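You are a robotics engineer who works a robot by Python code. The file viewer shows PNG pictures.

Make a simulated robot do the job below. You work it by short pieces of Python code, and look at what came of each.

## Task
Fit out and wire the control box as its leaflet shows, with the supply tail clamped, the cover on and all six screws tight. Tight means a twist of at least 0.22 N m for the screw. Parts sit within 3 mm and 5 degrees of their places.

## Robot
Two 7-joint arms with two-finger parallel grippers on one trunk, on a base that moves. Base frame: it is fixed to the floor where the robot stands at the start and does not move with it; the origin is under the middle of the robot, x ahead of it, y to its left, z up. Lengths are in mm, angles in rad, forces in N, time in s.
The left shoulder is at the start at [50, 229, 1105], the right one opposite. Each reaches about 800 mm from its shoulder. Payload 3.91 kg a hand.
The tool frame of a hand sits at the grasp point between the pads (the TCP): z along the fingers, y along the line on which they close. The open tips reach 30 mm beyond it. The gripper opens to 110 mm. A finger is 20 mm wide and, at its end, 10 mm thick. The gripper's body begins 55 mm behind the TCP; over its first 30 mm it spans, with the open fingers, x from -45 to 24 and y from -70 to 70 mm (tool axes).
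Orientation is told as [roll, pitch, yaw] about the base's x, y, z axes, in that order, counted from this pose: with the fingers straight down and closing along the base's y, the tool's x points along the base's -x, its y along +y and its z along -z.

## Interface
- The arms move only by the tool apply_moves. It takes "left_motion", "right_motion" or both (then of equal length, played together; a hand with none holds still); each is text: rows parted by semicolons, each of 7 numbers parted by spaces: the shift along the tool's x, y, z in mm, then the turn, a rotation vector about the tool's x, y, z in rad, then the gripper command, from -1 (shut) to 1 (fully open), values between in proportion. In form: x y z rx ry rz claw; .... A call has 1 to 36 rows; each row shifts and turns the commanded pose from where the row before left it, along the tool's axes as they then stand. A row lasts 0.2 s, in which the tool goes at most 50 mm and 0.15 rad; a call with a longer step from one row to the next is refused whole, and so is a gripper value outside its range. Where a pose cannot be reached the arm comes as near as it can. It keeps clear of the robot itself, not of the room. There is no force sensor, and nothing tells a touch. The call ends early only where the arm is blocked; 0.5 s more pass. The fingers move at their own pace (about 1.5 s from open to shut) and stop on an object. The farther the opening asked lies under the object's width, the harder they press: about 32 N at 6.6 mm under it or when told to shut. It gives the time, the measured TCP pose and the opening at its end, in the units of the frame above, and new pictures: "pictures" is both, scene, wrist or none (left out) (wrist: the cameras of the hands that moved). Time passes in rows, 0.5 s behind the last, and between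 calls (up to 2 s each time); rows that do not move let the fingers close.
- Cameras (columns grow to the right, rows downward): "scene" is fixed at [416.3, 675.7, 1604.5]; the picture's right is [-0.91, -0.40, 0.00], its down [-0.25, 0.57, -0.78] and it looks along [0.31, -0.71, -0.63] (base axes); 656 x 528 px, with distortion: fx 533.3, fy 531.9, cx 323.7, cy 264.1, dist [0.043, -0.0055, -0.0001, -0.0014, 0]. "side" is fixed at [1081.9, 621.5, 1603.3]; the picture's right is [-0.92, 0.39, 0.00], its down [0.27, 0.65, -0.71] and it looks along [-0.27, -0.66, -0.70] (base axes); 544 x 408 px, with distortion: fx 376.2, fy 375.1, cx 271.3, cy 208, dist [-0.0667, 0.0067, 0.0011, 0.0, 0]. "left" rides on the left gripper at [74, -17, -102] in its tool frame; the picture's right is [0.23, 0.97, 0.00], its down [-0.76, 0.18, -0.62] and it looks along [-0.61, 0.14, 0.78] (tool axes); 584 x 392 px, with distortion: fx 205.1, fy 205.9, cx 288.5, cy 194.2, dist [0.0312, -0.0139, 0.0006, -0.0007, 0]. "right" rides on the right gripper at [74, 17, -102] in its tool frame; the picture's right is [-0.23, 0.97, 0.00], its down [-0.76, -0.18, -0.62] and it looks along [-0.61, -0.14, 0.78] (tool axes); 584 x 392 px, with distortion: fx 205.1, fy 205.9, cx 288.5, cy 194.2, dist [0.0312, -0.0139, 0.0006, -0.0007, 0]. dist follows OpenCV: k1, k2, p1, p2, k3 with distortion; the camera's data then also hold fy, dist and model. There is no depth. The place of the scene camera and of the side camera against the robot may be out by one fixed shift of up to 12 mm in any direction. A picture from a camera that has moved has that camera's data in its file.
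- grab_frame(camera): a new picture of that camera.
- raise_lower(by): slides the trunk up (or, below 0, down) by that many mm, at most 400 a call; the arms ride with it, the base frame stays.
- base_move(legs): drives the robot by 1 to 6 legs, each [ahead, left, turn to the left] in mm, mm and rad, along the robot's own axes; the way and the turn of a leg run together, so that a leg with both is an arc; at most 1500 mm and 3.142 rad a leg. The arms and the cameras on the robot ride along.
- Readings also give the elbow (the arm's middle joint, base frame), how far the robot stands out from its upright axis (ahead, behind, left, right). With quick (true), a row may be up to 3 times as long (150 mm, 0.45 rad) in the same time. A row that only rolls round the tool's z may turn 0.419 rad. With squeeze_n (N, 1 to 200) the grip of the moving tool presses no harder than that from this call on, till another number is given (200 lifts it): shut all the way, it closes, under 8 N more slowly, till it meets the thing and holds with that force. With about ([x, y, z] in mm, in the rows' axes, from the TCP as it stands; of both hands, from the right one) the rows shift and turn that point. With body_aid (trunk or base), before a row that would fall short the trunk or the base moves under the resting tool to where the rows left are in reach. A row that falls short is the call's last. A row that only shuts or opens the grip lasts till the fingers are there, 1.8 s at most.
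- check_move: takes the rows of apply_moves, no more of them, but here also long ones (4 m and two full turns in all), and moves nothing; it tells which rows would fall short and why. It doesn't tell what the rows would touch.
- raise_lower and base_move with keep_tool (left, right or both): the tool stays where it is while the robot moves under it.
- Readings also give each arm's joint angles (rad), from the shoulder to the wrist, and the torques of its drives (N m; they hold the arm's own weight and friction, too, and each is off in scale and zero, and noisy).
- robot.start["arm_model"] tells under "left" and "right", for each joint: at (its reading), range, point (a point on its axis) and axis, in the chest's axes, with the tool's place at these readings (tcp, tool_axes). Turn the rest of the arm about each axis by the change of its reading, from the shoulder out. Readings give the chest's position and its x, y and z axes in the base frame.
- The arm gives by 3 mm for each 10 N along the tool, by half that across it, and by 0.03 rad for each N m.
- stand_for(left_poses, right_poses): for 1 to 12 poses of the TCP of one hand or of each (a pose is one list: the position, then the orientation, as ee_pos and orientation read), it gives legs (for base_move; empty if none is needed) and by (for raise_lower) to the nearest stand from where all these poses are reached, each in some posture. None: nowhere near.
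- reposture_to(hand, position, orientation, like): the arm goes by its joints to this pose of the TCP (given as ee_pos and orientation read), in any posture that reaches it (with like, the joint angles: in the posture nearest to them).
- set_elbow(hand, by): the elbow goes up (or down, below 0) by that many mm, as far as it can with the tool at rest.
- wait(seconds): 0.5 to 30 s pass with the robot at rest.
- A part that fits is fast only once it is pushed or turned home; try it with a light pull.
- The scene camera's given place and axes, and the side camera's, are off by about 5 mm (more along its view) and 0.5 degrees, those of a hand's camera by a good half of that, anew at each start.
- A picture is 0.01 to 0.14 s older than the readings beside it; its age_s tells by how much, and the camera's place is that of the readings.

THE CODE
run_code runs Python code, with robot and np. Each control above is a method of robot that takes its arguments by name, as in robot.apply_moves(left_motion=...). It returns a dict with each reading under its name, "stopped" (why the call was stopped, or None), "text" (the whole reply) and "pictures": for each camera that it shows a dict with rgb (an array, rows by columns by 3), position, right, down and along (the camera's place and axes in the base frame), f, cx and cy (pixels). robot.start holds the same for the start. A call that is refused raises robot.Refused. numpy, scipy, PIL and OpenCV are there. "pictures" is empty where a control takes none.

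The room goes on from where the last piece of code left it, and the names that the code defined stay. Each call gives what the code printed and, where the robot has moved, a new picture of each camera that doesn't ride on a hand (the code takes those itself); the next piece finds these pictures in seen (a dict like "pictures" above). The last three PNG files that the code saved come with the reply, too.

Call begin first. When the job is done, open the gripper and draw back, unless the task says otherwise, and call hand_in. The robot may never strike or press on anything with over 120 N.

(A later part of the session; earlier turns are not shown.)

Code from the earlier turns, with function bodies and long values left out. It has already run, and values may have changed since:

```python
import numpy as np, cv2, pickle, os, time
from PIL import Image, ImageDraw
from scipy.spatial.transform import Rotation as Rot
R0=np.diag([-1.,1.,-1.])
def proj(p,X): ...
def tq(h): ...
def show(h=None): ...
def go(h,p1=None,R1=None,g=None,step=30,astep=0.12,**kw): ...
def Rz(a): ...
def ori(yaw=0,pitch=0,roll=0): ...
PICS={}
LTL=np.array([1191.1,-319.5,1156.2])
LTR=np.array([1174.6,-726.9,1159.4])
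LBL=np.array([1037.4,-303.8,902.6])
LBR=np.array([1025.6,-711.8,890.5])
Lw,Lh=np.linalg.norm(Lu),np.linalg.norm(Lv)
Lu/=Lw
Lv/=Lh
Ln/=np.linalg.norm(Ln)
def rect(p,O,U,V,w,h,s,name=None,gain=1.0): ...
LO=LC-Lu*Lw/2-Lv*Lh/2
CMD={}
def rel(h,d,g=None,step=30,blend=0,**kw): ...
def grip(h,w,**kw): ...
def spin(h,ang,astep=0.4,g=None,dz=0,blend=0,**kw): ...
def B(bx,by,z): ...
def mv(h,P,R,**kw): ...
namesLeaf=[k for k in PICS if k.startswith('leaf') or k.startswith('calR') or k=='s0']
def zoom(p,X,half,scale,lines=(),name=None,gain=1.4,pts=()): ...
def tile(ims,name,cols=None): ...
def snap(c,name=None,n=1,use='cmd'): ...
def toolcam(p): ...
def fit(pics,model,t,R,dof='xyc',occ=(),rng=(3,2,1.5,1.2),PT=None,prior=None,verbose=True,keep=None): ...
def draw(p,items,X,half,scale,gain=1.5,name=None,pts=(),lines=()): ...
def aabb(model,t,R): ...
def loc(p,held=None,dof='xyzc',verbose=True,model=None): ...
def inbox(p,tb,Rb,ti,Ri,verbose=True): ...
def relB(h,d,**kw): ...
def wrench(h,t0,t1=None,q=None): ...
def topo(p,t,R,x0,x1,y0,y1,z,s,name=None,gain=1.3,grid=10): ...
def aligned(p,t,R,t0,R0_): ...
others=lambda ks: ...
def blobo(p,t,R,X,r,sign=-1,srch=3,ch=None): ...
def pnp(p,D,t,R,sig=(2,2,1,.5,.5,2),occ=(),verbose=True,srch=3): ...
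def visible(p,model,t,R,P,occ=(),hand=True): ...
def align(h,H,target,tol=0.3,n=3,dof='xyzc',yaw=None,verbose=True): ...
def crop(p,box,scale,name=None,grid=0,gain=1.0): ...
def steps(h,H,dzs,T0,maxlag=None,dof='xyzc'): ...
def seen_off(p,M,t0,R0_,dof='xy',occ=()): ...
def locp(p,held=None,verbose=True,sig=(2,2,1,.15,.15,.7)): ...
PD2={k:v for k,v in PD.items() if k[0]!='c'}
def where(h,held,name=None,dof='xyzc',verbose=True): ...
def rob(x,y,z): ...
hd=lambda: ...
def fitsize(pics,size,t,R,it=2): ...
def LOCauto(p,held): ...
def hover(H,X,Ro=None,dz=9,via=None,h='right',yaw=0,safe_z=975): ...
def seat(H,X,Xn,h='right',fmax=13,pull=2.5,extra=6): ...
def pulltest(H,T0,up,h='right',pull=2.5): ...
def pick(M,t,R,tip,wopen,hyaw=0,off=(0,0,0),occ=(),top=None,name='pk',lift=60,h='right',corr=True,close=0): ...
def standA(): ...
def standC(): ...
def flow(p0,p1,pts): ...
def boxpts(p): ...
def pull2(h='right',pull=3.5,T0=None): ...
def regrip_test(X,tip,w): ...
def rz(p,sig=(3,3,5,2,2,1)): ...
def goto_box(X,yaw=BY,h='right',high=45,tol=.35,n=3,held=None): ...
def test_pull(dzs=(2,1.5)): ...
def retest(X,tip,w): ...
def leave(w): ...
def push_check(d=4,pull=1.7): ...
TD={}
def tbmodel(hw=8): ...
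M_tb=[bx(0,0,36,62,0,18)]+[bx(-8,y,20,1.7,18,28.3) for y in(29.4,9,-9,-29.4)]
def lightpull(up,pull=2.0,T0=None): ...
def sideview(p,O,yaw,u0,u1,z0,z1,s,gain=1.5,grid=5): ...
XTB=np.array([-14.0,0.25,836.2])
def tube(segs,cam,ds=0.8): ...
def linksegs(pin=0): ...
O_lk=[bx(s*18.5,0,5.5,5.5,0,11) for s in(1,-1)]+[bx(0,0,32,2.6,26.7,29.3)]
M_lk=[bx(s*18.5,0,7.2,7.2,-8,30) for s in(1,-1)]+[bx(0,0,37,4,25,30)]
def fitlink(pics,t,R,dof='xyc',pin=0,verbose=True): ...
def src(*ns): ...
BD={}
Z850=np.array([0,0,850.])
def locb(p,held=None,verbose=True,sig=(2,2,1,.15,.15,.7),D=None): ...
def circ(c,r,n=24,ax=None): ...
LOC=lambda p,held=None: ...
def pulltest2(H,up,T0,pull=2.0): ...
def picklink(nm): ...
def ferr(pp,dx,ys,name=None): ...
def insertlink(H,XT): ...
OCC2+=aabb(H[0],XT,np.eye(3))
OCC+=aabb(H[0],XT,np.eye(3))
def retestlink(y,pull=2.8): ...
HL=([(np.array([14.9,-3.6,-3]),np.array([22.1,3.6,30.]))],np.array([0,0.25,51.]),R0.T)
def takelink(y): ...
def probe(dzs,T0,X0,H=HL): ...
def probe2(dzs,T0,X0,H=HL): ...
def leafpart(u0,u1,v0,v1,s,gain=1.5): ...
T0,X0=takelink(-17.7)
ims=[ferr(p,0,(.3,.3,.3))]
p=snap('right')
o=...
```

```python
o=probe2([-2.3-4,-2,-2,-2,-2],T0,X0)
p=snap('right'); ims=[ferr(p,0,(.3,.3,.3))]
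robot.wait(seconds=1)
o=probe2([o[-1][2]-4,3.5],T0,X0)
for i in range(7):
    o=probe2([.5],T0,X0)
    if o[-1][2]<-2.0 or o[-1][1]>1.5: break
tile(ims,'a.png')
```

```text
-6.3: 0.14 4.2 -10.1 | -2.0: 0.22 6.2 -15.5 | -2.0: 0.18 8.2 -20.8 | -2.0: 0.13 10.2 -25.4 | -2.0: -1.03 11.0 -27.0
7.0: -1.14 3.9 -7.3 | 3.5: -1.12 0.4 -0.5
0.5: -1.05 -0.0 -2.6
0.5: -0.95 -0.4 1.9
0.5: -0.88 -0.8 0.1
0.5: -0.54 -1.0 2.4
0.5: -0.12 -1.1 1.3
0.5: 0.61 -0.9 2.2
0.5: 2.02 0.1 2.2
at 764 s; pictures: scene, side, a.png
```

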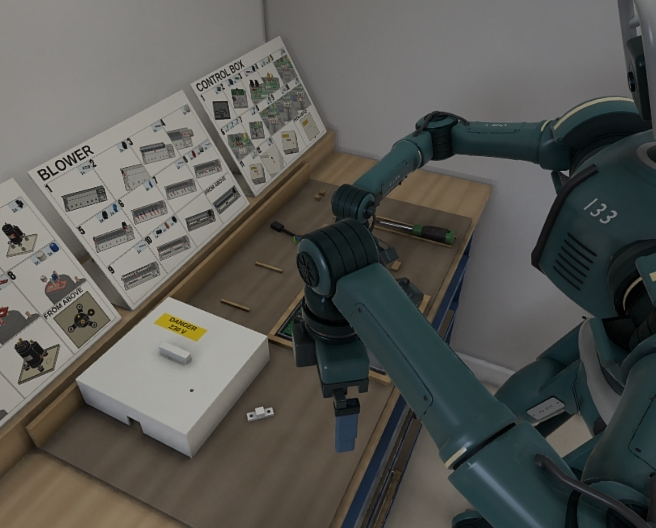

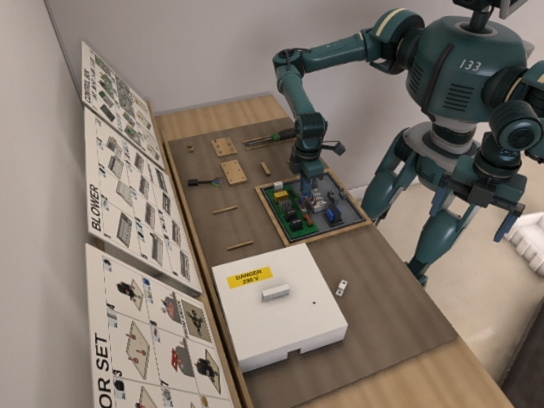

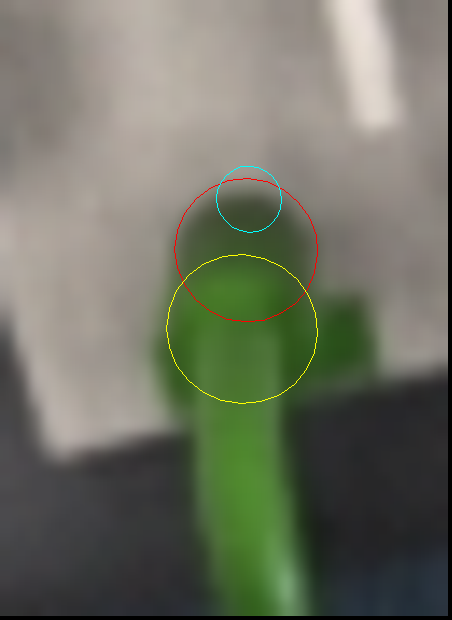

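```python
rel('right',[0,0,10],step=3); rel('right',[0,0,45],step=8,blend=1)
c=CMD['right'][0].copy(); print(c)
r=mv('right',c,ori(-181.55)); show('right')
H=([(np.array([14.9,-3.6,-3]),np.array([22.1,3.6,30.])),(np.array([-22.1,-3.6,-3]),np.array([-14.9,3.6,30.])),M_lk[2]],np.array([-.3,.1,49.8]),R0.T@Rz(180))
XT=np.array([14.55,-17.7,854.2])
go('right',CMD['right'][0]-[0,0,25],step=8)
p=snap('right'); locb(p,H); p,X,Rn=where('right',H)
tile([zoom(p,B(33,-17.7,860),(70,50),6),ferr(p,-.3,(.1,.1,.1))],'a.png')
```

```text
[693.74129976 -71.74217001 962.44897931]
right [694.4, -72.0, 963.5] [0.004, -0.001, 3.113] w 2.2 q [1.3, 0.55, -1.32, 1.74, -1.78, 1.72, 1.42] elb [620.9, -357.5, 1111.0]
pnp 8 marks, shift [-0.33 -0.72 -0.95  0.    0.01 -0.33] max res 0.42 []
part [ 14.57 -17.43 888.98] yaw 0.40 | true-cmd [0.47 0.71 1.28] true-meas [ 0.43 -0.07 -0.52] w 2.2
at 774 s; pictures: scene, side, a.png
```

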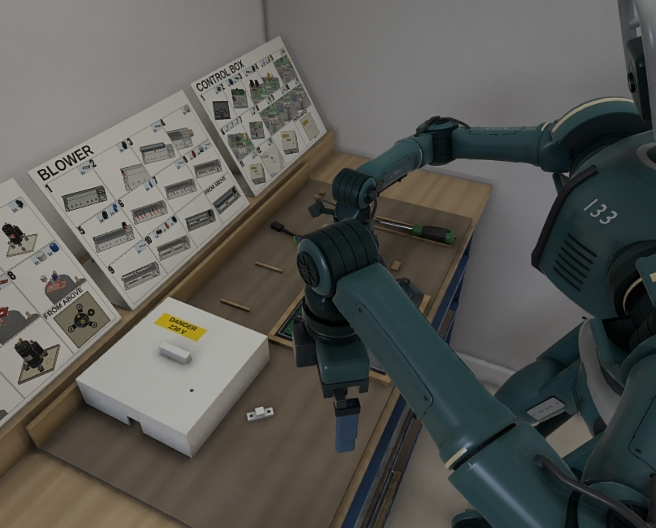

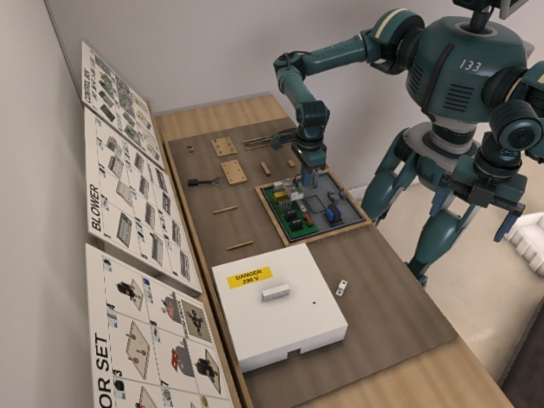

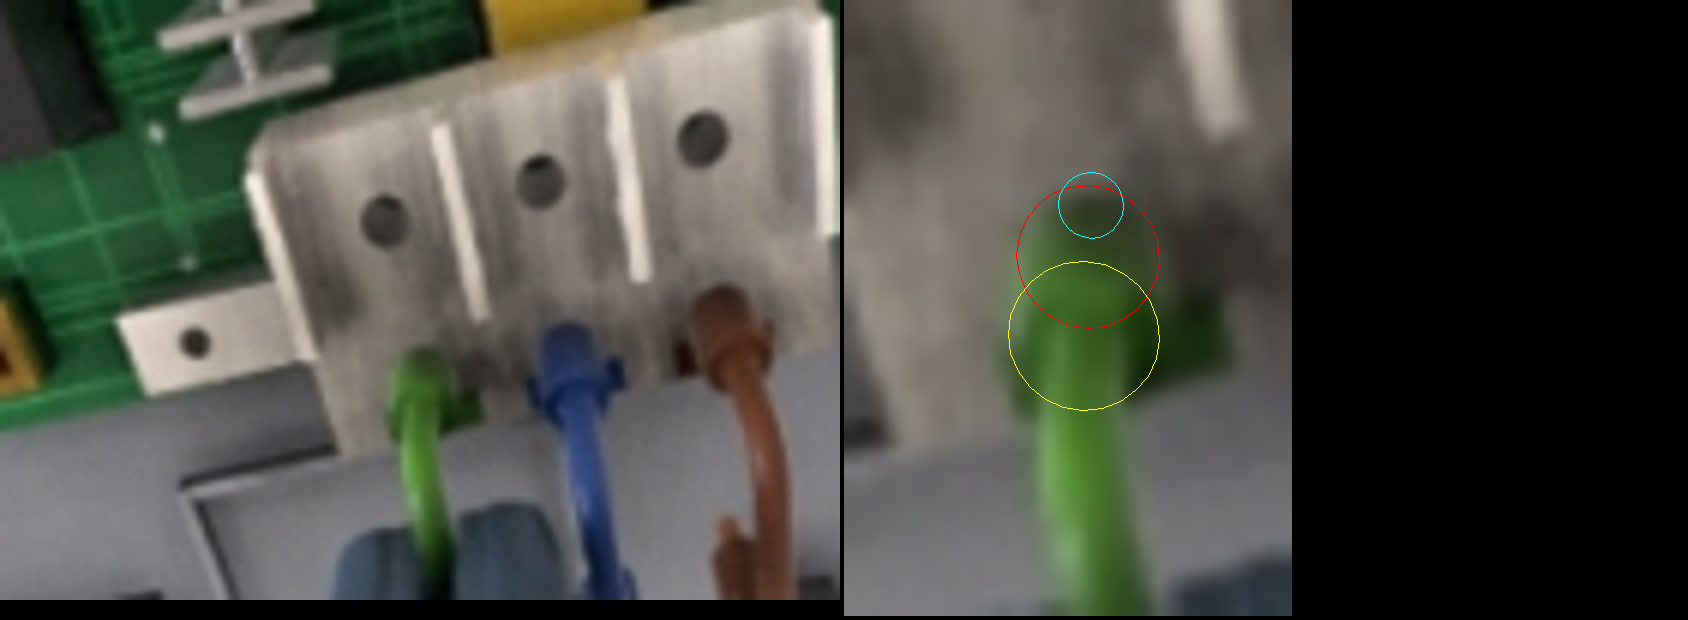

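```python
pA=snap('right','m0')
rel('right',[0,0,28],step=4,blend=1)
p=snap('right','m1')
def tbinhand(p,ti=np.array([-.3,.1,49.8]),verbose=True,init=None):
    # nominal TB pose in the tool frame, the green link being the held one
    Ri=R0.T; t=ti+Ri@(XTB-np.array([14.55,-17.7,854.2]))
    if init is not None: t,Ri=init
    D={k:TD[k] for k in ('s0','s1','s2')}
    return pnp(toolcam(p),D,t,Ri,sig=(1,1,1,3,2,1),verbose=verbose)
for pp in (pA,p):
    t,R=tbinhand(pp); print(t.round(2),np.degrees(Rot.from_matrix(R@R0).as_rotvec()).round(2))
tile([draw(toolcam(p),[(M_tb,t,R)],t,(90,70),5),zoom(p,p['tcp']-[0,0,60],(150,110),3)],'a.png')
```

```text
pnp 3 marks, shift [-0.54  0.43  0.24 -0.12  0.    0.05] max res 0.24 []
[28.79 18.45 67.56] [ 0.12  0.   -0.05]
pnp 3 marks, shift [-0.37  0.51  0.41 -1.06  0.01  0.34] max res 0.31 []
[28.62 18.28 67.39] [ 1.06  0.01 -0.34]
at 776 s; pictures: scene, side, a.png
```

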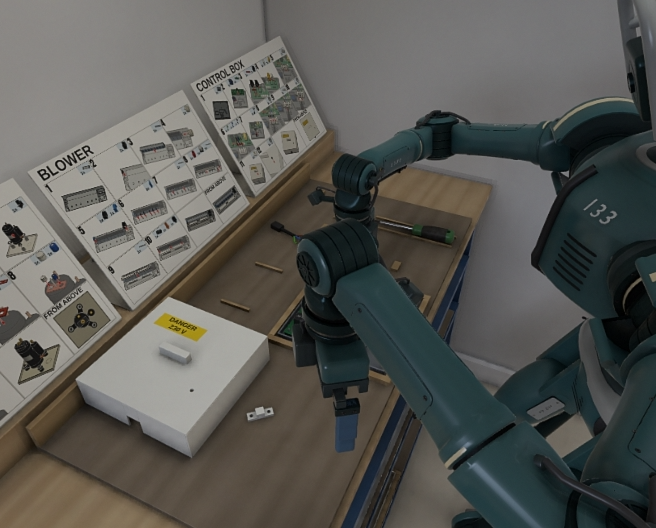

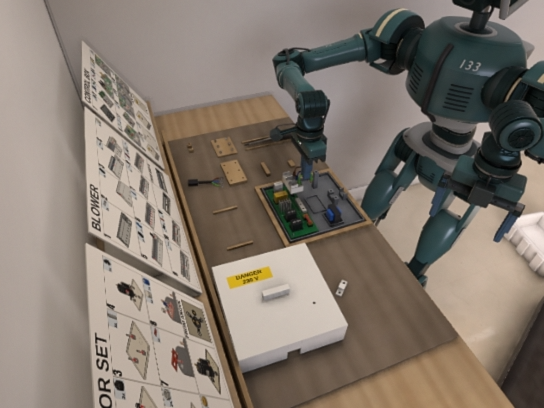

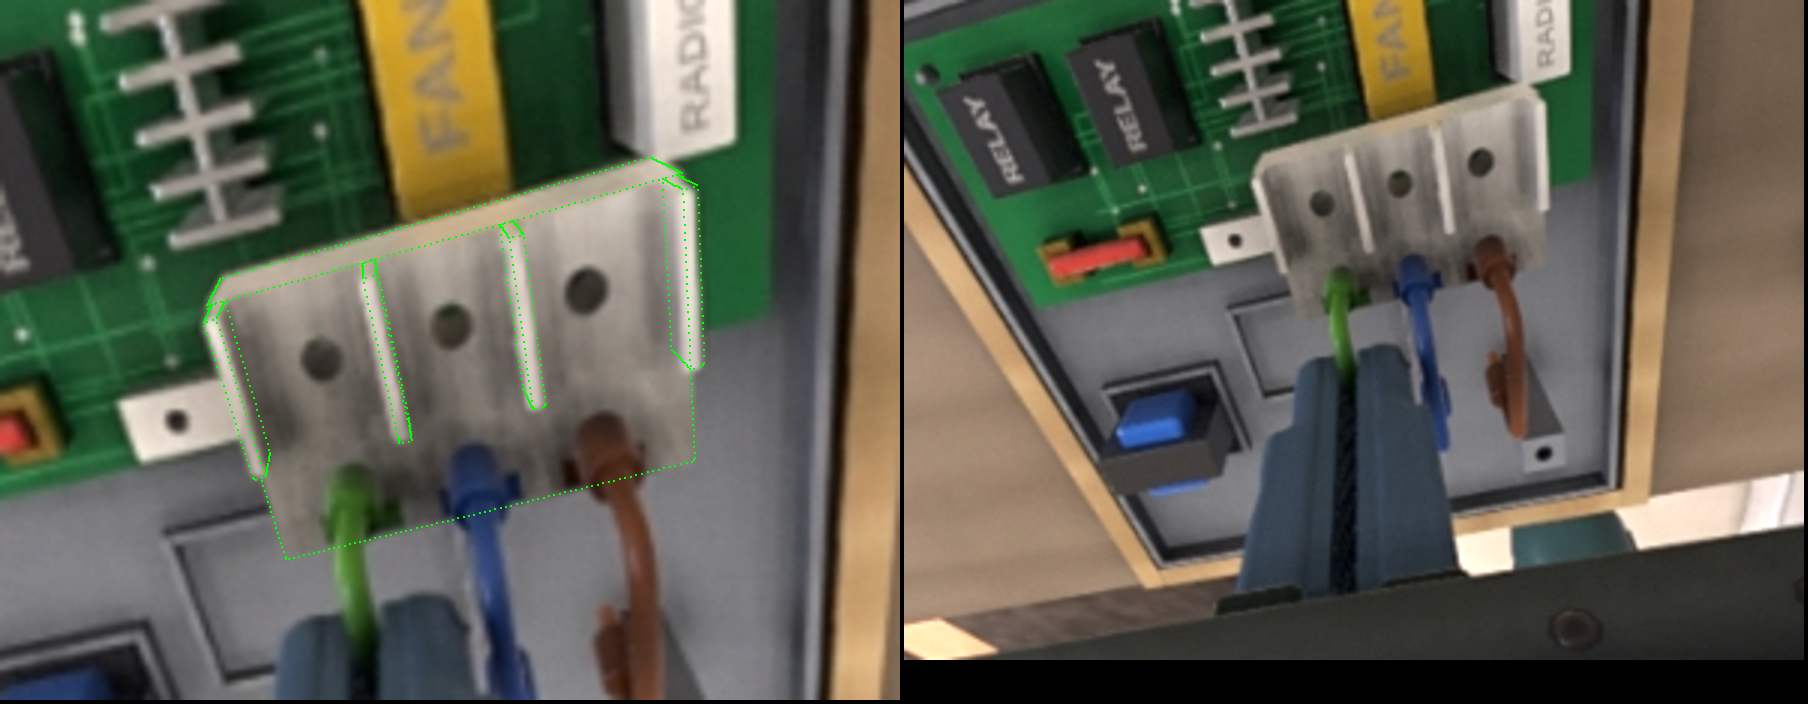

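```python
pt=toolcam(p); it=[]
for y in (-17.7,.28,18.28):
    tl=t+R@(np.array([14.55,y,854.2])-XTB); PT=tube(linksegs(8),R.T@(pt['position']-tl)); it.append((O_lk,tl,R,PT))
tile([draw(pt,it,t+R@np.array([25,8,30]),(45,55),9),zoom(pt,t+R@np.array([25,8,30]),(45,55),9)],'a.png')
```

```text
at 776 s; pictures: a.png
```

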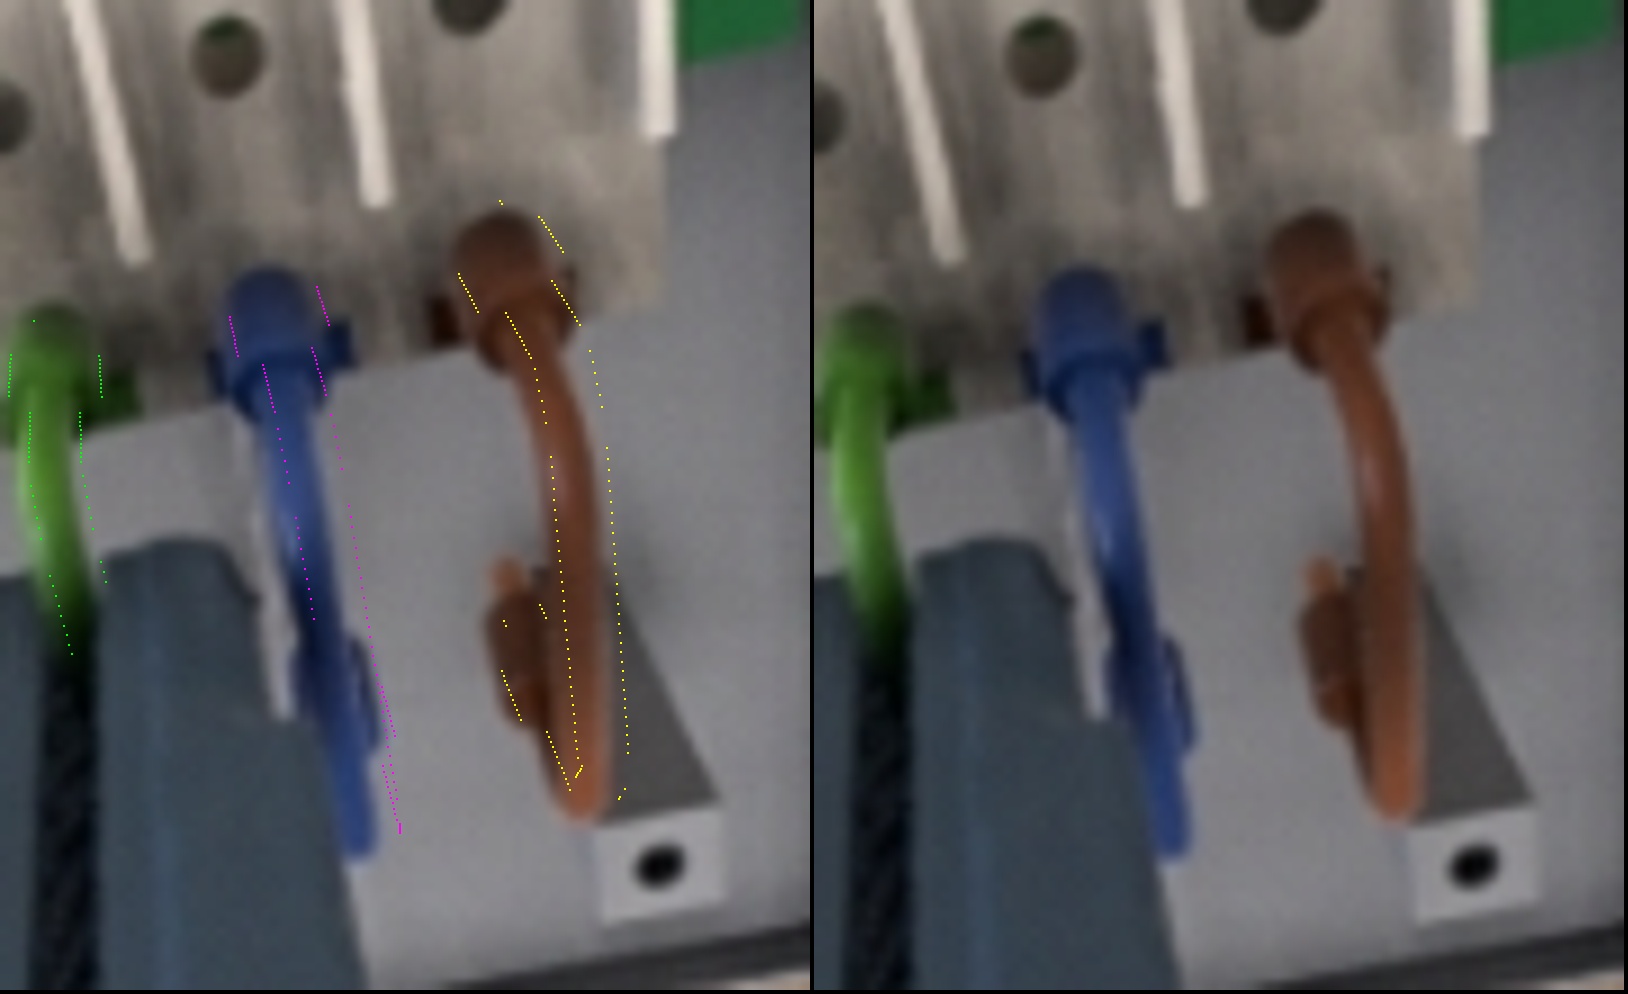

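```python
rel('right',[0,0,8],step=4,blend=1)
c=CMD['right'][0].copy()
spin('right',-np.pi,astep=.12,blend=1); show('right'); print(CMD['right'])
go('right',c,ori(-1.55))
p=snap('right','m2')
t,R=tbinhand(p); t2,R2=fit(toolcam(p),M_tb,t,R,'xyzabc'); print(t2.round(2),np.degrees(Rot.from_matrix(R2@R0).as_rotvec()).round(2))
pt=toolcam(p); it=[(M_tb,t2,R2)]
for y in (-17.7,.28,18.28):
    tl=t2+R2@(np.array([14.55,y,854.2])-XTB); PT=tube(linksegs(8),R2.T@(pt['position']-tl)); it.append((O_lk,tl,R2,PT))
tile([draw(pt,it,t+R@np.array([15,4,30]),(60,75),6),zoom(p,p['tcp']-[0,0,60],(150,110),3)],'a.png')
```

```text
right [693.9, -71.4, 972.1] [-0.002, 0.0, -0.026] w 2.2 q [1.41, 0.56, -1.44, 1.74, -1.69, 1.65, -1.71] elb [626.1, -363.5, 1144.9]
[array([693.85495638, -71.66626996, 973.44528831]), array([[-0.99963981,  0.0268368 , -0.00017362],
       [ 0.02683681,  0.99963982, -0.00007948],
       [ 0.00017143, -0.00008411, -0.99999998]])]
pnp 3 marks, shift [-0.28  0.38  0.37 -0.24  0.    0.24] max res 0.11 []
fit t [28.72 18.18 67.95] n 241 / 501 res 0.33
[28.72 18.18 67.95] [ 0.42  0.56 -0.3 ]
at 783 s; pictures: scene, side, a.png
```

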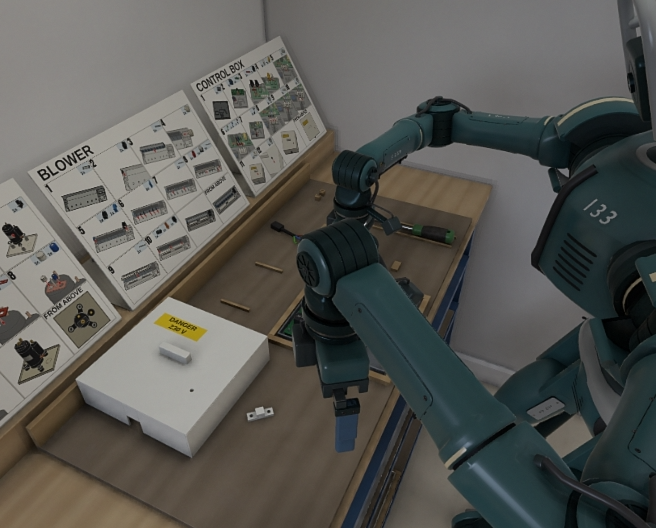

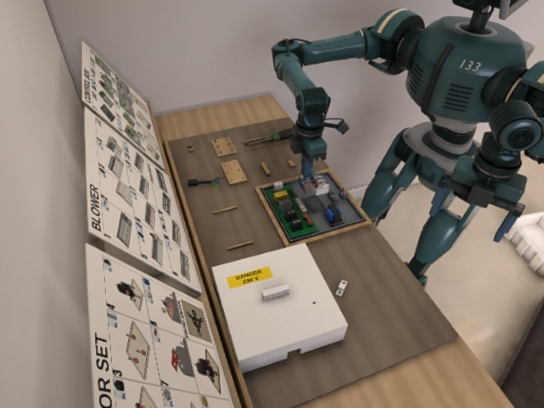

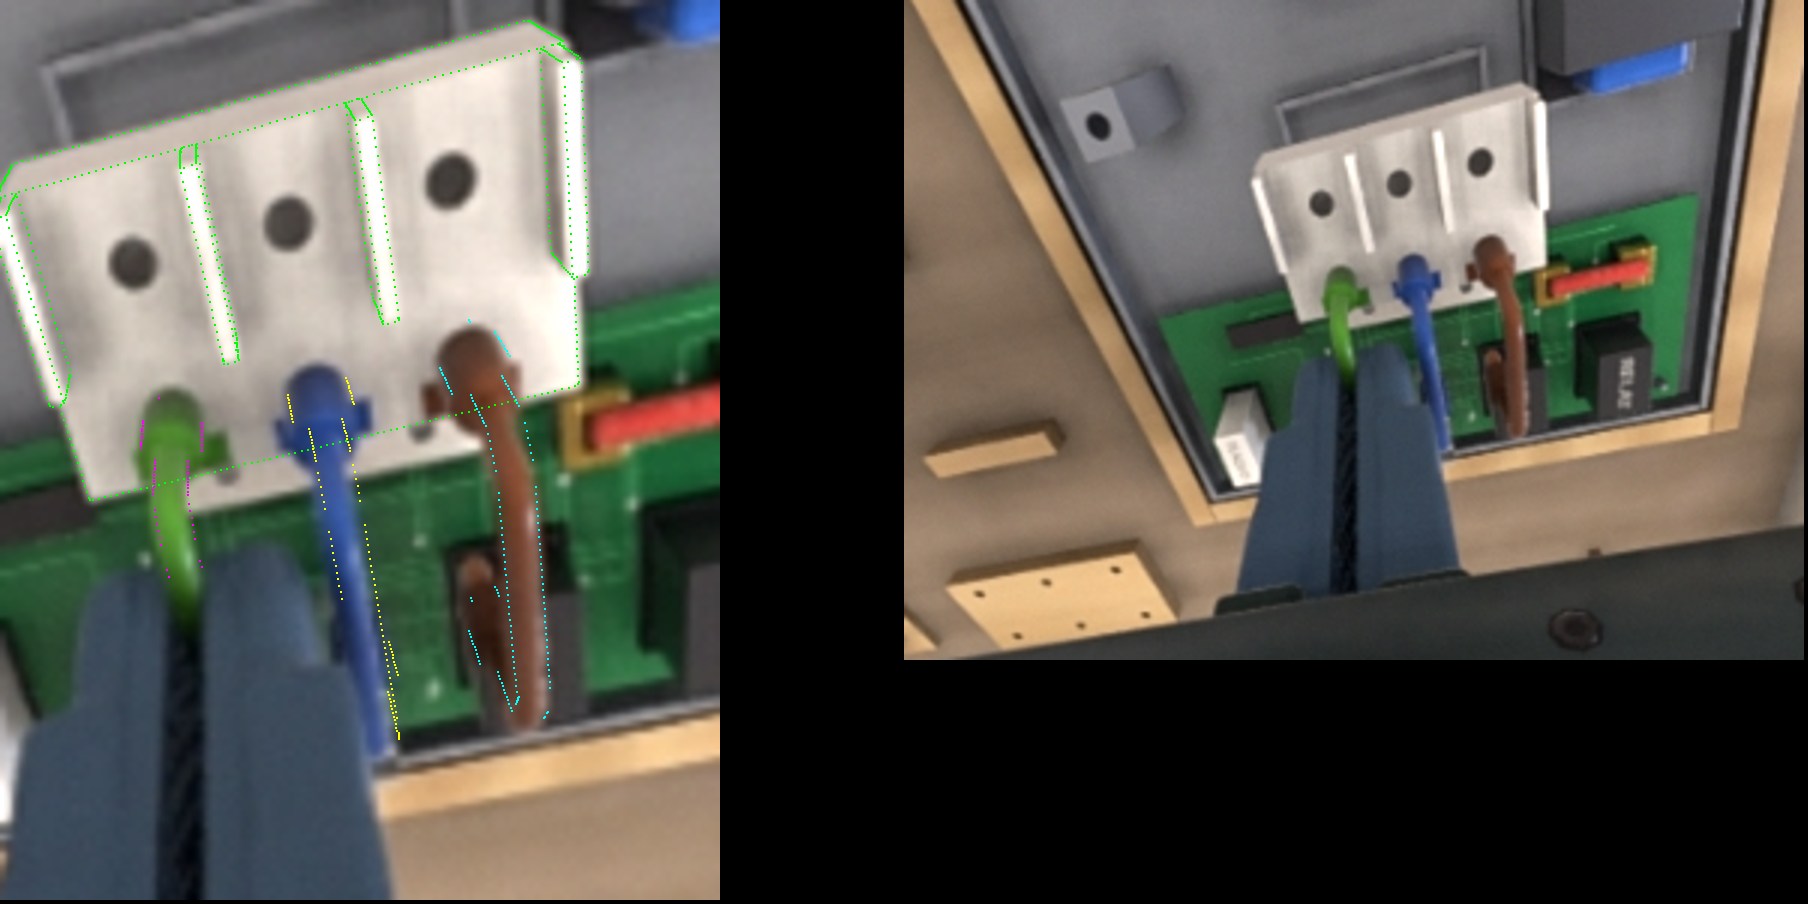

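```python
OCC2_all=list(OCC2); OCC_all=list(OCC)
OCC2=OCC2_all[:8]; print(len(OCC2_all))
Mlk=[(np.array([14.9,-3.6,-8]),np.array([22.1,3.6,30.])),(np.array([-22.1,-3.6,-3]),np.array([-14.9,3.6,30.])),M_lk[2]]
M_as=list(M_tb)
for y in (-17.7,.28,18.28):
    o=np.array([14.55,y,854.2])-XTB; M_as+=[(lo+o,hi+o) for lo,hi in Mlk]
HA=(M_as,np.array([28.72,18.2,67.7]),R0.T)
LOC=lambda p,held=None: locp(p,held,True)
p,X,Rn=where('right',HA)
relB('right',XTB+[0,0,30]-X,step=6)
p,X,Rn=where('right',HA)
relB('right',XTB+[0,0,12]-X,step=4)
p,X,Rn=align('right',HA,XTB+[0,0,12],yaw=0,tol=.25)
tb,Rb=p['box']
zoom(p,B(10,0,856),(70,70),6,name='a.png')
```

```text
22
pnp 2 marks, shift [-0.41  0.19 -0.17 -0.    0.01 -0.09] max res 0.11 []
part [-13.85  -0.09 905.91] yaw 0.05 | true-cmd [ 0.46 -0.24  0.18] true-meas [ 0.31 -0.41  0.11] w 2.2
pnp 3 marks, shift [-0.93  0.53  0.07  0.01  0.01 -0.06] max res 0.22 []
part [-13.4    0.01 865.87] yaw 0.01 | true-cmd [ 1.01 -0.49 -0.13] true-meas [ 0.62 -0.93  0.19] w 2.2
pnp 2 marks, shift [ 0.07  0.2   0.08  0.   -0.   -0.17] max res 0.05 []
part [-14.89   0.43 848.27] yaw 0.12 | true-cmd [ 0.17 -0.25 -0.07] true-meas [-0.71 -0.73 -0.12] w 2.2
pnp 1 marks, shift [ 0.51  0.4   0.12  0.   -0.    0.02] max res 0.02 []
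part [-14.67   0.02 848.03] yaw -0.06 | true-cmd [-0.57 -0.55 -0.24] true-meas [-0.37  0.36  0.34] w 2.2
pnp 1 marks, shift [ 0.43  0.84  0.11  0.   -0.    0.05] max res 0.02 []
part [-13.84  -0.01 848.64] yaw -0.10 | true-cmd [-0.26 -0.78  0.23] true-meas [-1.32 -0.8  -1.46] w 2.2
pnp 2 marks, shift [-0.08  0.9  -0.17 -0.    0.01 -0.01] max res 0.11 []
part [-13.37   0.04 848.63] yaw -0.03 | true-cmd [ 0.3  -0.93  0.59] true-meas [-0.97 -0.84 -1.55] w 2.2
at 787 s; pictures: scene, side, a.png
```

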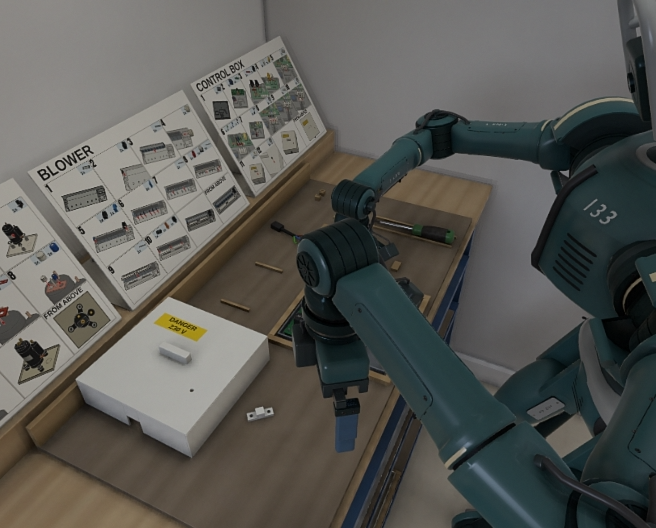

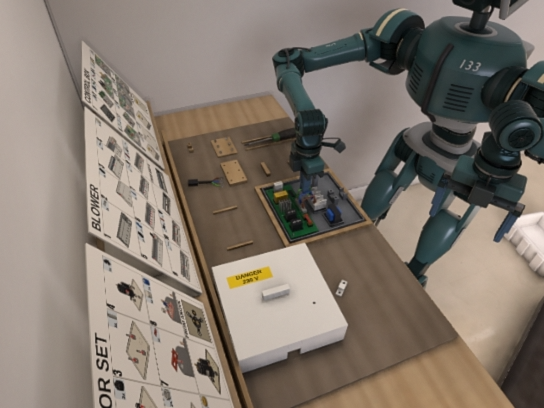

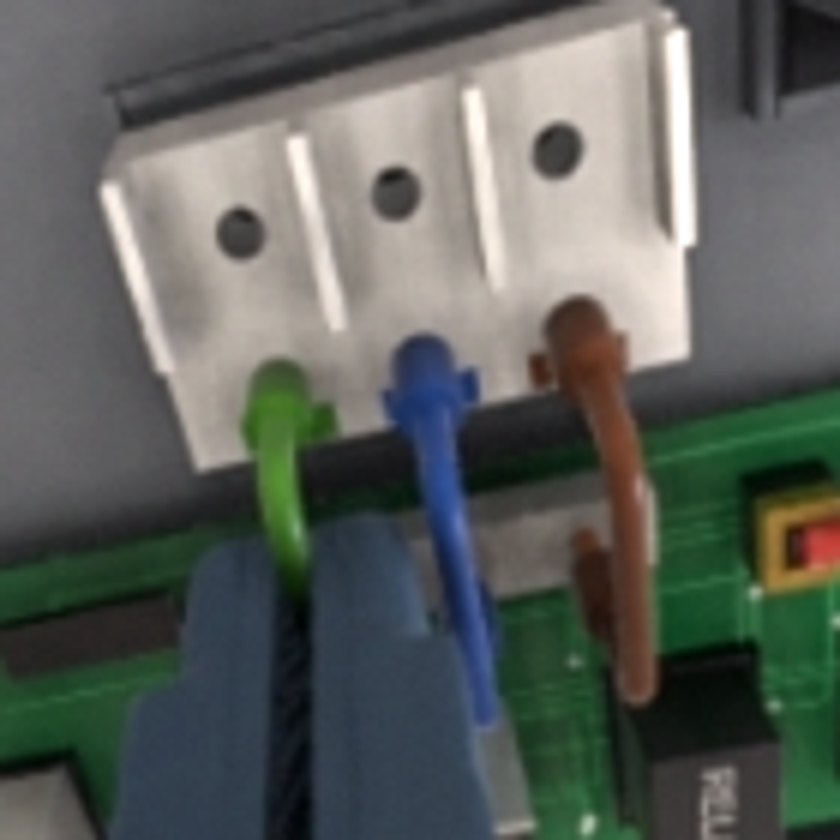

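```python
SD={'cl':(np.array([-70,15.,860.6]),2.65,-1,None),'cr':(np.array([-70,-15.,860.6]),2.65,-1,None),'cp':(np.array([-45,-70.2,897.4]),2.65,-1,None)}
obs={k:[] for k in SD}
OCC2=OCC2_all[:13]
for n in ['g4','g9','b9','lk1','v1','v2','u1','u2','u3','b4']:
    pp=PICS[n]
    if n[0]=='u': OCC2=OCC2_all[:8]; tb,Rb=locp(pp,verbose=False)
    else: OCC2=OCC2_all[:13] if n in('g4','v1','v2') else OCC2_all; tb,Rb=locb(pp,verbose=False)
    for k,(X,r,sg,ch) in SD.items():
        if not visible(pp,[],tb,Rb,np.array([X+[0,0,.5]]),()).all(): continue
        o=blobo(pp,tb,Rb,X,r,sg,3)
        if o is not None and o[2]>3: obs[k].append((n,o[1].round(2),round(float(o[2]),1)))
for k in obs: print(k,*obs[k],sep='\n  ')
OCC2=OCC2_all[:8]; OCC=OCC_all[:-14]
print(loc(p,HA))
```

```text
cl
  ('lk1', array([-69.98,  15.54, 860.6 ]), 27.6)
  ('v2', array([-69.78,  15.45, 860.6 ]), 24.9)
  ('u1', array([-69.99,  15.29, 860.6 ]), 26.4)
  ('u3', array([-69.58,  14.91, 860.6 ]), 34.9)
cr
  ('g9', array([-69.64, -14.59, 860.6 ]), 21.8)
  ('b9', array([-69.88, -14.42, 860.6 ]), 23.8)
  ('lk1', array([-70.06, -14.46, 860.6 ]), 27.4)
  ('v2', array([-69.75, -14.51, 860.6 ]), 23.8)
  ('u1', array([-69.95, -14.78, 860.6 ]), 26.8)
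  ('u3', array([-69.59, -15.01, 860.6 ]), 34.7)
  ('b4', array([-69.83, -14.68, 860.6 ]), 24.5)
cp
  ('g4', array([-44.96, -69.34, 897.4 ]), 27.6)
  ('g9', array([-44.97, -69.56, 897.4 ]), 27.1)
  ('b9', array([-44.96, -69.31, 897.4 ]), 28.9)
  ('v1', array([-44.85, -69.4 , 897.4 ]), 29.7)
  ('u1', array([-44.59, -69.89, 897.4 ]), 27.3)
  ('b4', array([-44.95, -69.45, 897.4 ]), 30.2)
box seen off by [-0.39  0.06  2.1 ] turn [ 0.    0.   -0.04]
(array([679.50545543, -53.24054579,   2.09655468]), array([[ 0.99961415,  0.02777688,  0.        ],
       [-0.02777688,  0.99961415,  0.        ],
       [ 0.        ,  0.        ,  1.        ]]))
at 787 s; pictures: none, as the robot has not moved
```

```python
SD['cl']=(np.array([-69.9,15.45,860.6]),2.65,-1,None); SD['cr']=(np.array([-69.85,-14.55,860.6]),2.65,-1,None); SD['cp']=(np.array([-44.95,-69.42,897.4]),2.65,-1,None)
STD={k:BD[k] for k in PD2}; STD.update({k:(X-Z850,r,sg,ch) for k,(X,r,sg,ch) in SD.items()})
def locs(p,held=None,verbose=False): return locb(p,held,verbose,D=STD)
LOC=lambda p,held=None: locs(p,held,True)
p,X,Rn=align('right',HA,XTB+[0,0,11],yaw=0,tol=.3)
LOC=locs
T0=tq('right')
p,X,Rn=steps('right',HA,[-2,-2,-2,-1.5,-1.5],T0,maxlag=1.8)
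zoom(p,B(10,0,856),(70,70),6,name='a.png')
```

```text
pnp 3 marks, shift [-0.43  0.86  0.23  0.    0.01  0.01] max res 0.15 []
part [-13.02   0.11 848.24] yaw -0.06 | true-cmd [ 0.65 -0.88  0.2 ] true-meas [-0.63 -0.79 -1.94] w 2.2
pnp 3 marks, shift [-0.31  0.49  0.33  0.    0.01  0.09] max res 0.13 []
part [-14.08   0.79 846.85] yaw -0.13 | true-cmd [ 0.53 -0.4  -0.15] true-meas [-0.82 -0.64 -1.03] w 2.2
pnp 2 marks, shift [ 0.07 -0.12  0.77  0.01 -0.02  0.07] max res 0.07 []
part [-14.43   1.06 846.64] yaw -0.12 | true-cmd [ 0.16  0.33 -0.66] true-meas [-1.03 -0.45 -1.15] w 2.2
pnp 2 marks, shift [ 0.58 -0.42  0.83  0.01 -0.02  0.03] max res 0.09 []
part [-14.75   0.34 846.71] yaw -0.08 | true-cmd [-0.49  0.29 -1.03] true-meas [-0.86  1.15  0.02] w 2.2
dz -2 part [-14.38  -0.13 845.68] yaw 0.09 lag [-0.01 -0.1  -0.08] F [ 1.8  2.6 -2.4] M [-0.48 -0.14 -0.04] w 2.2 measz 0.6
dz -2 part [-14.44  -0.03 843.83] yaw -0.08 lag [-0.18 -0.08  0.08] F [-0.5 -0.4 -1.9] M [ 0.06 -0.38 -0.11] w 2.2 measz 0.2
dz -2 part [-14.64  -0.22 841.56] yaw -0.11 lag [-0.38 -0.28 -0.2 ] F [ 1.3  2.1 -2.3] M [-0.42  0.05 -0.  ] w 2.2 measz 0.0
dz -1.5 part [-14.26  -0.25 840.28] yaw -0.17 lag [-0.04 -0.35  0.03] F [ 1.4  2.2 -2.6] M [-0.52 -0.04 -0.02] w 2.2 measz -1.0
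dz -1.5 part [-14.59  -0.34 838.9 ] yaw -0.06 lag [-0.29 -0.38  0.13] F [ 0.9  2.5 -3.6] M [-0.47 -0.3  -0.09] w 2.2 measz -0.2
at 791 s; pictures: scene, side, a.png
```

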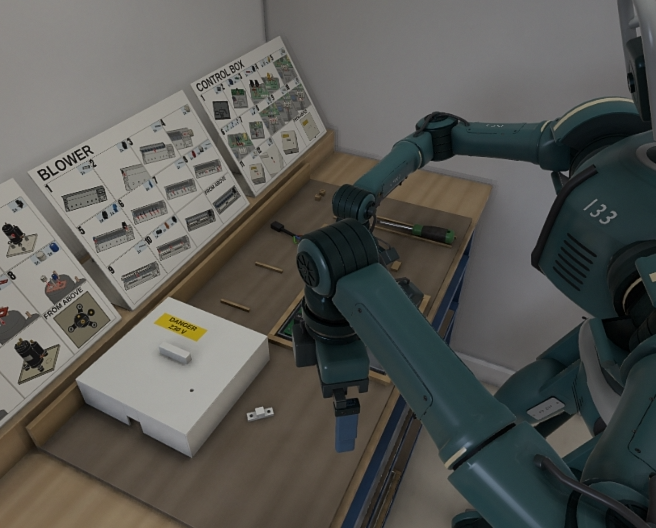

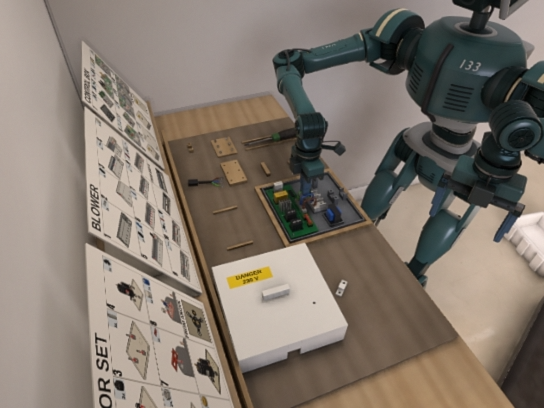

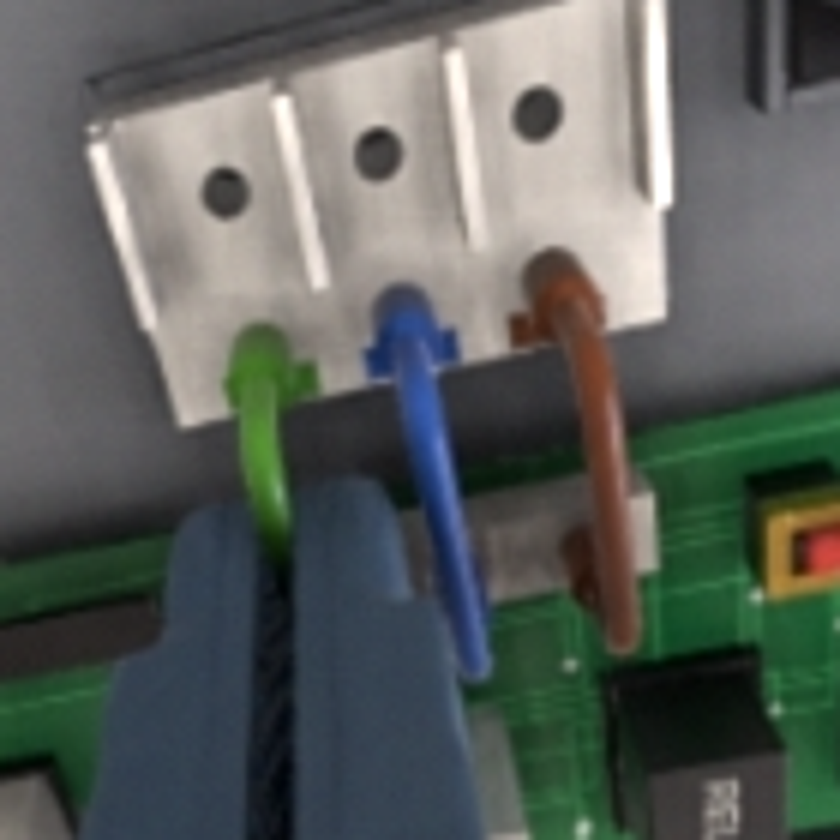

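```python
def tbseen(p,verbose=True):
    tb,Rb=p['box']; D={k:TD[k] for k in ('s0','s1','s2')}
    t,R=pnp(p,D,tb+Rb@XTB,Rb,sig=(1,1,3,1,.3,1),verbose=False); X=Rb.T@(t-tb)
    ti=p['Rt'].T@(t-p['tcp'])
    if verbose: print('   TB by its holes',X.round(2),'in hand',ti.round(2))
    return X
tbseen(p); ims=[zoom(toolcam(PICS['m2']),[20,18,45],(50,50),6),zoom(toolcam(p),[20,18,45],(50,50),6)]
for dz in (-1.5,-1.5,-1.5,-1.5):
    p,X,Rn=steps('right',HA,[dz],T0); tbseen(p)
    if (p['true']-p['cmd'][0])[2]>3.5: break
ims.append(zoom(toolcam(p),[20,18,45],(50,50),6)); tile(ims,'a.png',cols=3)
```

```text
TB by its holes [-14.28  -0.05 836.59] in hand [28.41 18.49 70.  ]
dz -1.5 part [-14.66  -0.27 837.19] yaw -0.03 lag [-0.35 -0.29 -0.08] F [ 1.   2.2 -3.1] M [-0.44 -0.26 -0.06] w 2.2 measz 0.5
   TB by its holes [-14.31  -0.07 836.62] in hand [28.37 18.4  68.27]
dz -1.5 part [-14.72  -0.26 836.31] yaw 0.04 lag [-0.42 -0.24  0.56] F [ 0.6 -2.  -5.2] M [ 0.24 -0.43 -0.04] w 2.2 measz 1.6
   TB by its holes [-14.4   -0.15 836.42] in hand [28.4  18.3  67.59]
dz -1.5 part [-14.55  -0.2  836.64] yaw -0.09 lag [-0.27 -0.27  2.38] F [  1.1   2.4 -11.5] M [-0.4  -0.55 -0.12] w 2.2 measz 3.0
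   TB by its holes [-14.37   0.13 836.69] in hand [28.54 18.52 67.65]
dz -1.5 part [-14.54  -0.17 836.63] yaw -0.11 lag [-0.34 -0.12  3.93] F [  1.7   3.1 -14.6] M [-0.42 -0.45 -0.08] w 2.2 measz 4.5
   TB by its holes [-14.39   0.14 836.83] in hand [28.57 18.51 67.5 ]
at 793 s; pictures: scene, side, a.png
```

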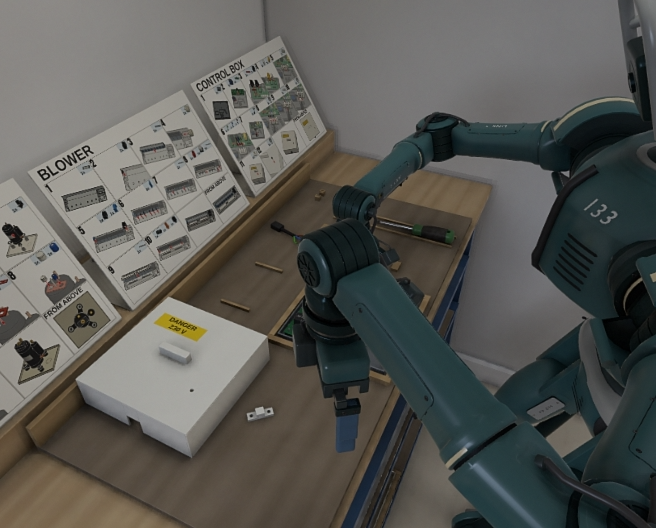

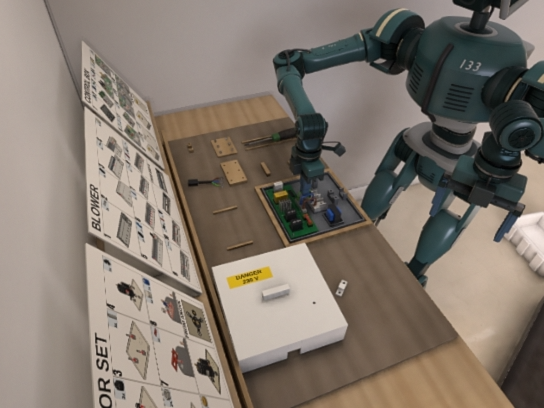

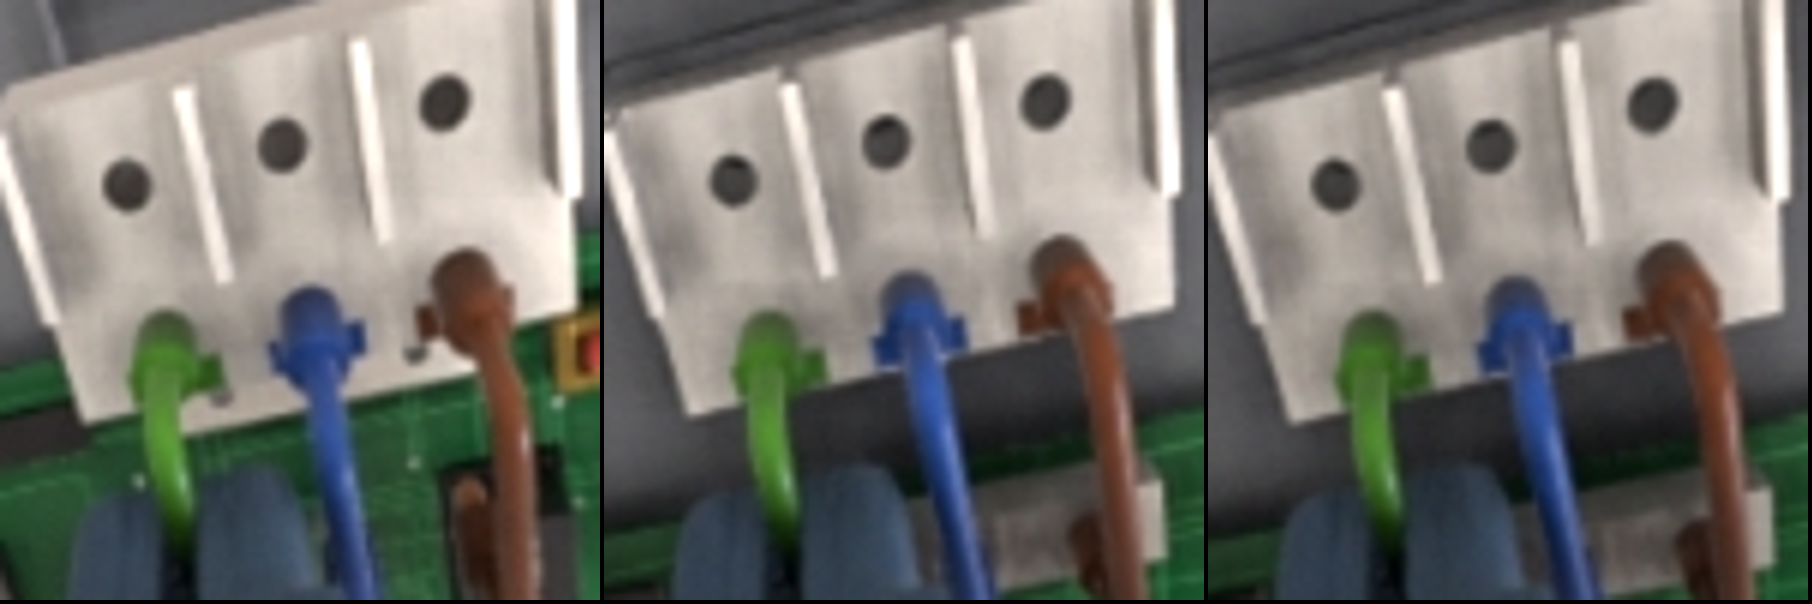

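```python
OCC2=OCC2_all; OCC=OCC_all
HG=(HL[0],np.array([-.3,.1,49.8]),R0.T)
p,X0,_=where('right',HG); 
def probe3(dzs,T0,X0,H):
    for dz in dzs:
        rel('right',[0,0,dz],step=2); p,X,_=where('right',H,verbose=False); Xt=tbseen(p,False)
        print('dz %.1f hand moved'%dz,(X-X0).round(2),'TB',Xt.round(2),'lag %.1f'%(p['true']-p['cmd'][0])[2],'F',wrench('right',T0)[0].round(1))
    return p
p=probe3([3.5]+[.5]*7,T0,X0,HG)
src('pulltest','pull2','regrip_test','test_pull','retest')
```

```text
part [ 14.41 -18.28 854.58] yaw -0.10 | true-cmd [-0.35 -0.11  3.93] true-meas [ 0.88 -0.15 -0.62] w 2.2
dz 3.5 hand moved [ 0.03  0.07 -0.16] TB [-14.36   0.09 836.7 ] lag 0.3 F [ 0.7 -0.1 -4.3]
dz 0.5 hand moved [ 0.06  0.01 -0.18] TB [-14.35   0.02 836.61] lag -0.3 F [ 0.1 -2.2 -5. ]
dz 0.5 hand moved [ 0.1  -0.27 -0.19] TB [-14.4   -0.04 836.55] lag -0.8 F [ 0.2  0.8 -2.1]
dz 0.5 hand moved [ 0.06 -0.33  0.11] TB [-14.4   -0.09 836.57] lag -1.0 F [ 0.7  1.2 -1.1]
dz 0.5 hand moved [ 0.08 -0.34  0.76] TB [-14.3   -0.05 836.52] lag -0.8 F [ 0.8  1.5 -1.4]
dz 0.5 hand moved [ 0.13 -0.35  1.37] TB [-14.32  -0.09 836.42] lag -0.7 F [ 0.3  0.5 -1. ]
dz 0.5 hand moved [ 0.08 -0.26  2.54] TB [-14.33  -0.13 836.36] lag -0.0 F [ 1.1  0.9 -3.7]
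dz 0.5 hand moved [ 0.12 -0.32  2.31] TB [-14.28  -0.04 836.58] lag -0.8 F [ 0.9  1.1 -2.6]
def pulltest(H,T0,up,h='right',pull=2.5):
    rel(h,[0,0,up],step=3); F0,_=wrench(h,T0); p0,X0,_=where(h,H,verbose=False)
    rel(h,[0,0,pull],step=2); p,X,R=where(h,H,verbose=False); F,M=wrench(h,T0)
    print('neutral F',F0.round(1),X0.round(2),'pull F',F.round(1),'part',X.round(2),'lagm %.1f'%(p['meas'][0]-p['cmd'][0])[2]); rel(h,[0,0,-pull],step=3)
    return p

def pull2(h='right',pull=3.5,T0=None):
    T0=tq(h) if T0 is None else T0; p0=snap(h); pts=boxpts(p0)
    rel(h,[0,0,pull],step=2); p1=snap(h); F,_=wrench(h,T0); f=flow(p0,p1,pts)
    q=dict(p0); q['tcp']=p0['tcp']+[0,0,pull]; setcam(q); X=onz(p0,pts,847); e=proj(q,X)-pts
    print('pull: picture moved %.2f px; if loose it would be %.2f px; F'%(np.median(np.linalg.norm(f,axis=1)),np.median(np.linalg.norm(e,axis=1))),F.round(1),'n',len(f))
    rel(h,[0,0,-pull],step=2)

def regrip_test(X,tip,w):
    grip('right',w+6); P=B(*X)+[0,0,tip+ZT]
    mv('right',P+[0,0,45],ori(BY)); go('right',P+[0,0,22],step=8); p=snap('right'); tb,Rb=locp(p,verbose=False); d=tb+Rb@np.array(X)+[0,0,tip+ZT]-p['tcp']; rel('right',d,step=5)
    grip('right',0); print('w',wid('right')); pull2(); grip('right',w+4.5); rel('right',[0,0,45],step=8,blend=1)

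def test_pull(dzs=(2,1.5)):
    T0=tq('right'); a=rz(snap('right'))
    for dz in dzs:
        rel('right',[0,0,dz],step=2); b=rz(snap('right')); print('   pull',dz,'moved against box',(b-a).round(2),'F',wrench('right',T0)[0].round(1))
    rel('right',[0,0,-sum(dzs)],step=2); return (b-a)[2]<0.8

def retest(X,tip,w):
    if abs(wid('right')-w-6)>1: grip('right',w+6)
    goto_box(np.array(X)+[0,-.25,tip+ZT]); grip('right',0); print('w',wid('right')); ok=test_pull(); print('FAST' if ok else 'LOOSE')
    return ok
at 797 s; pictures: scene, side
```

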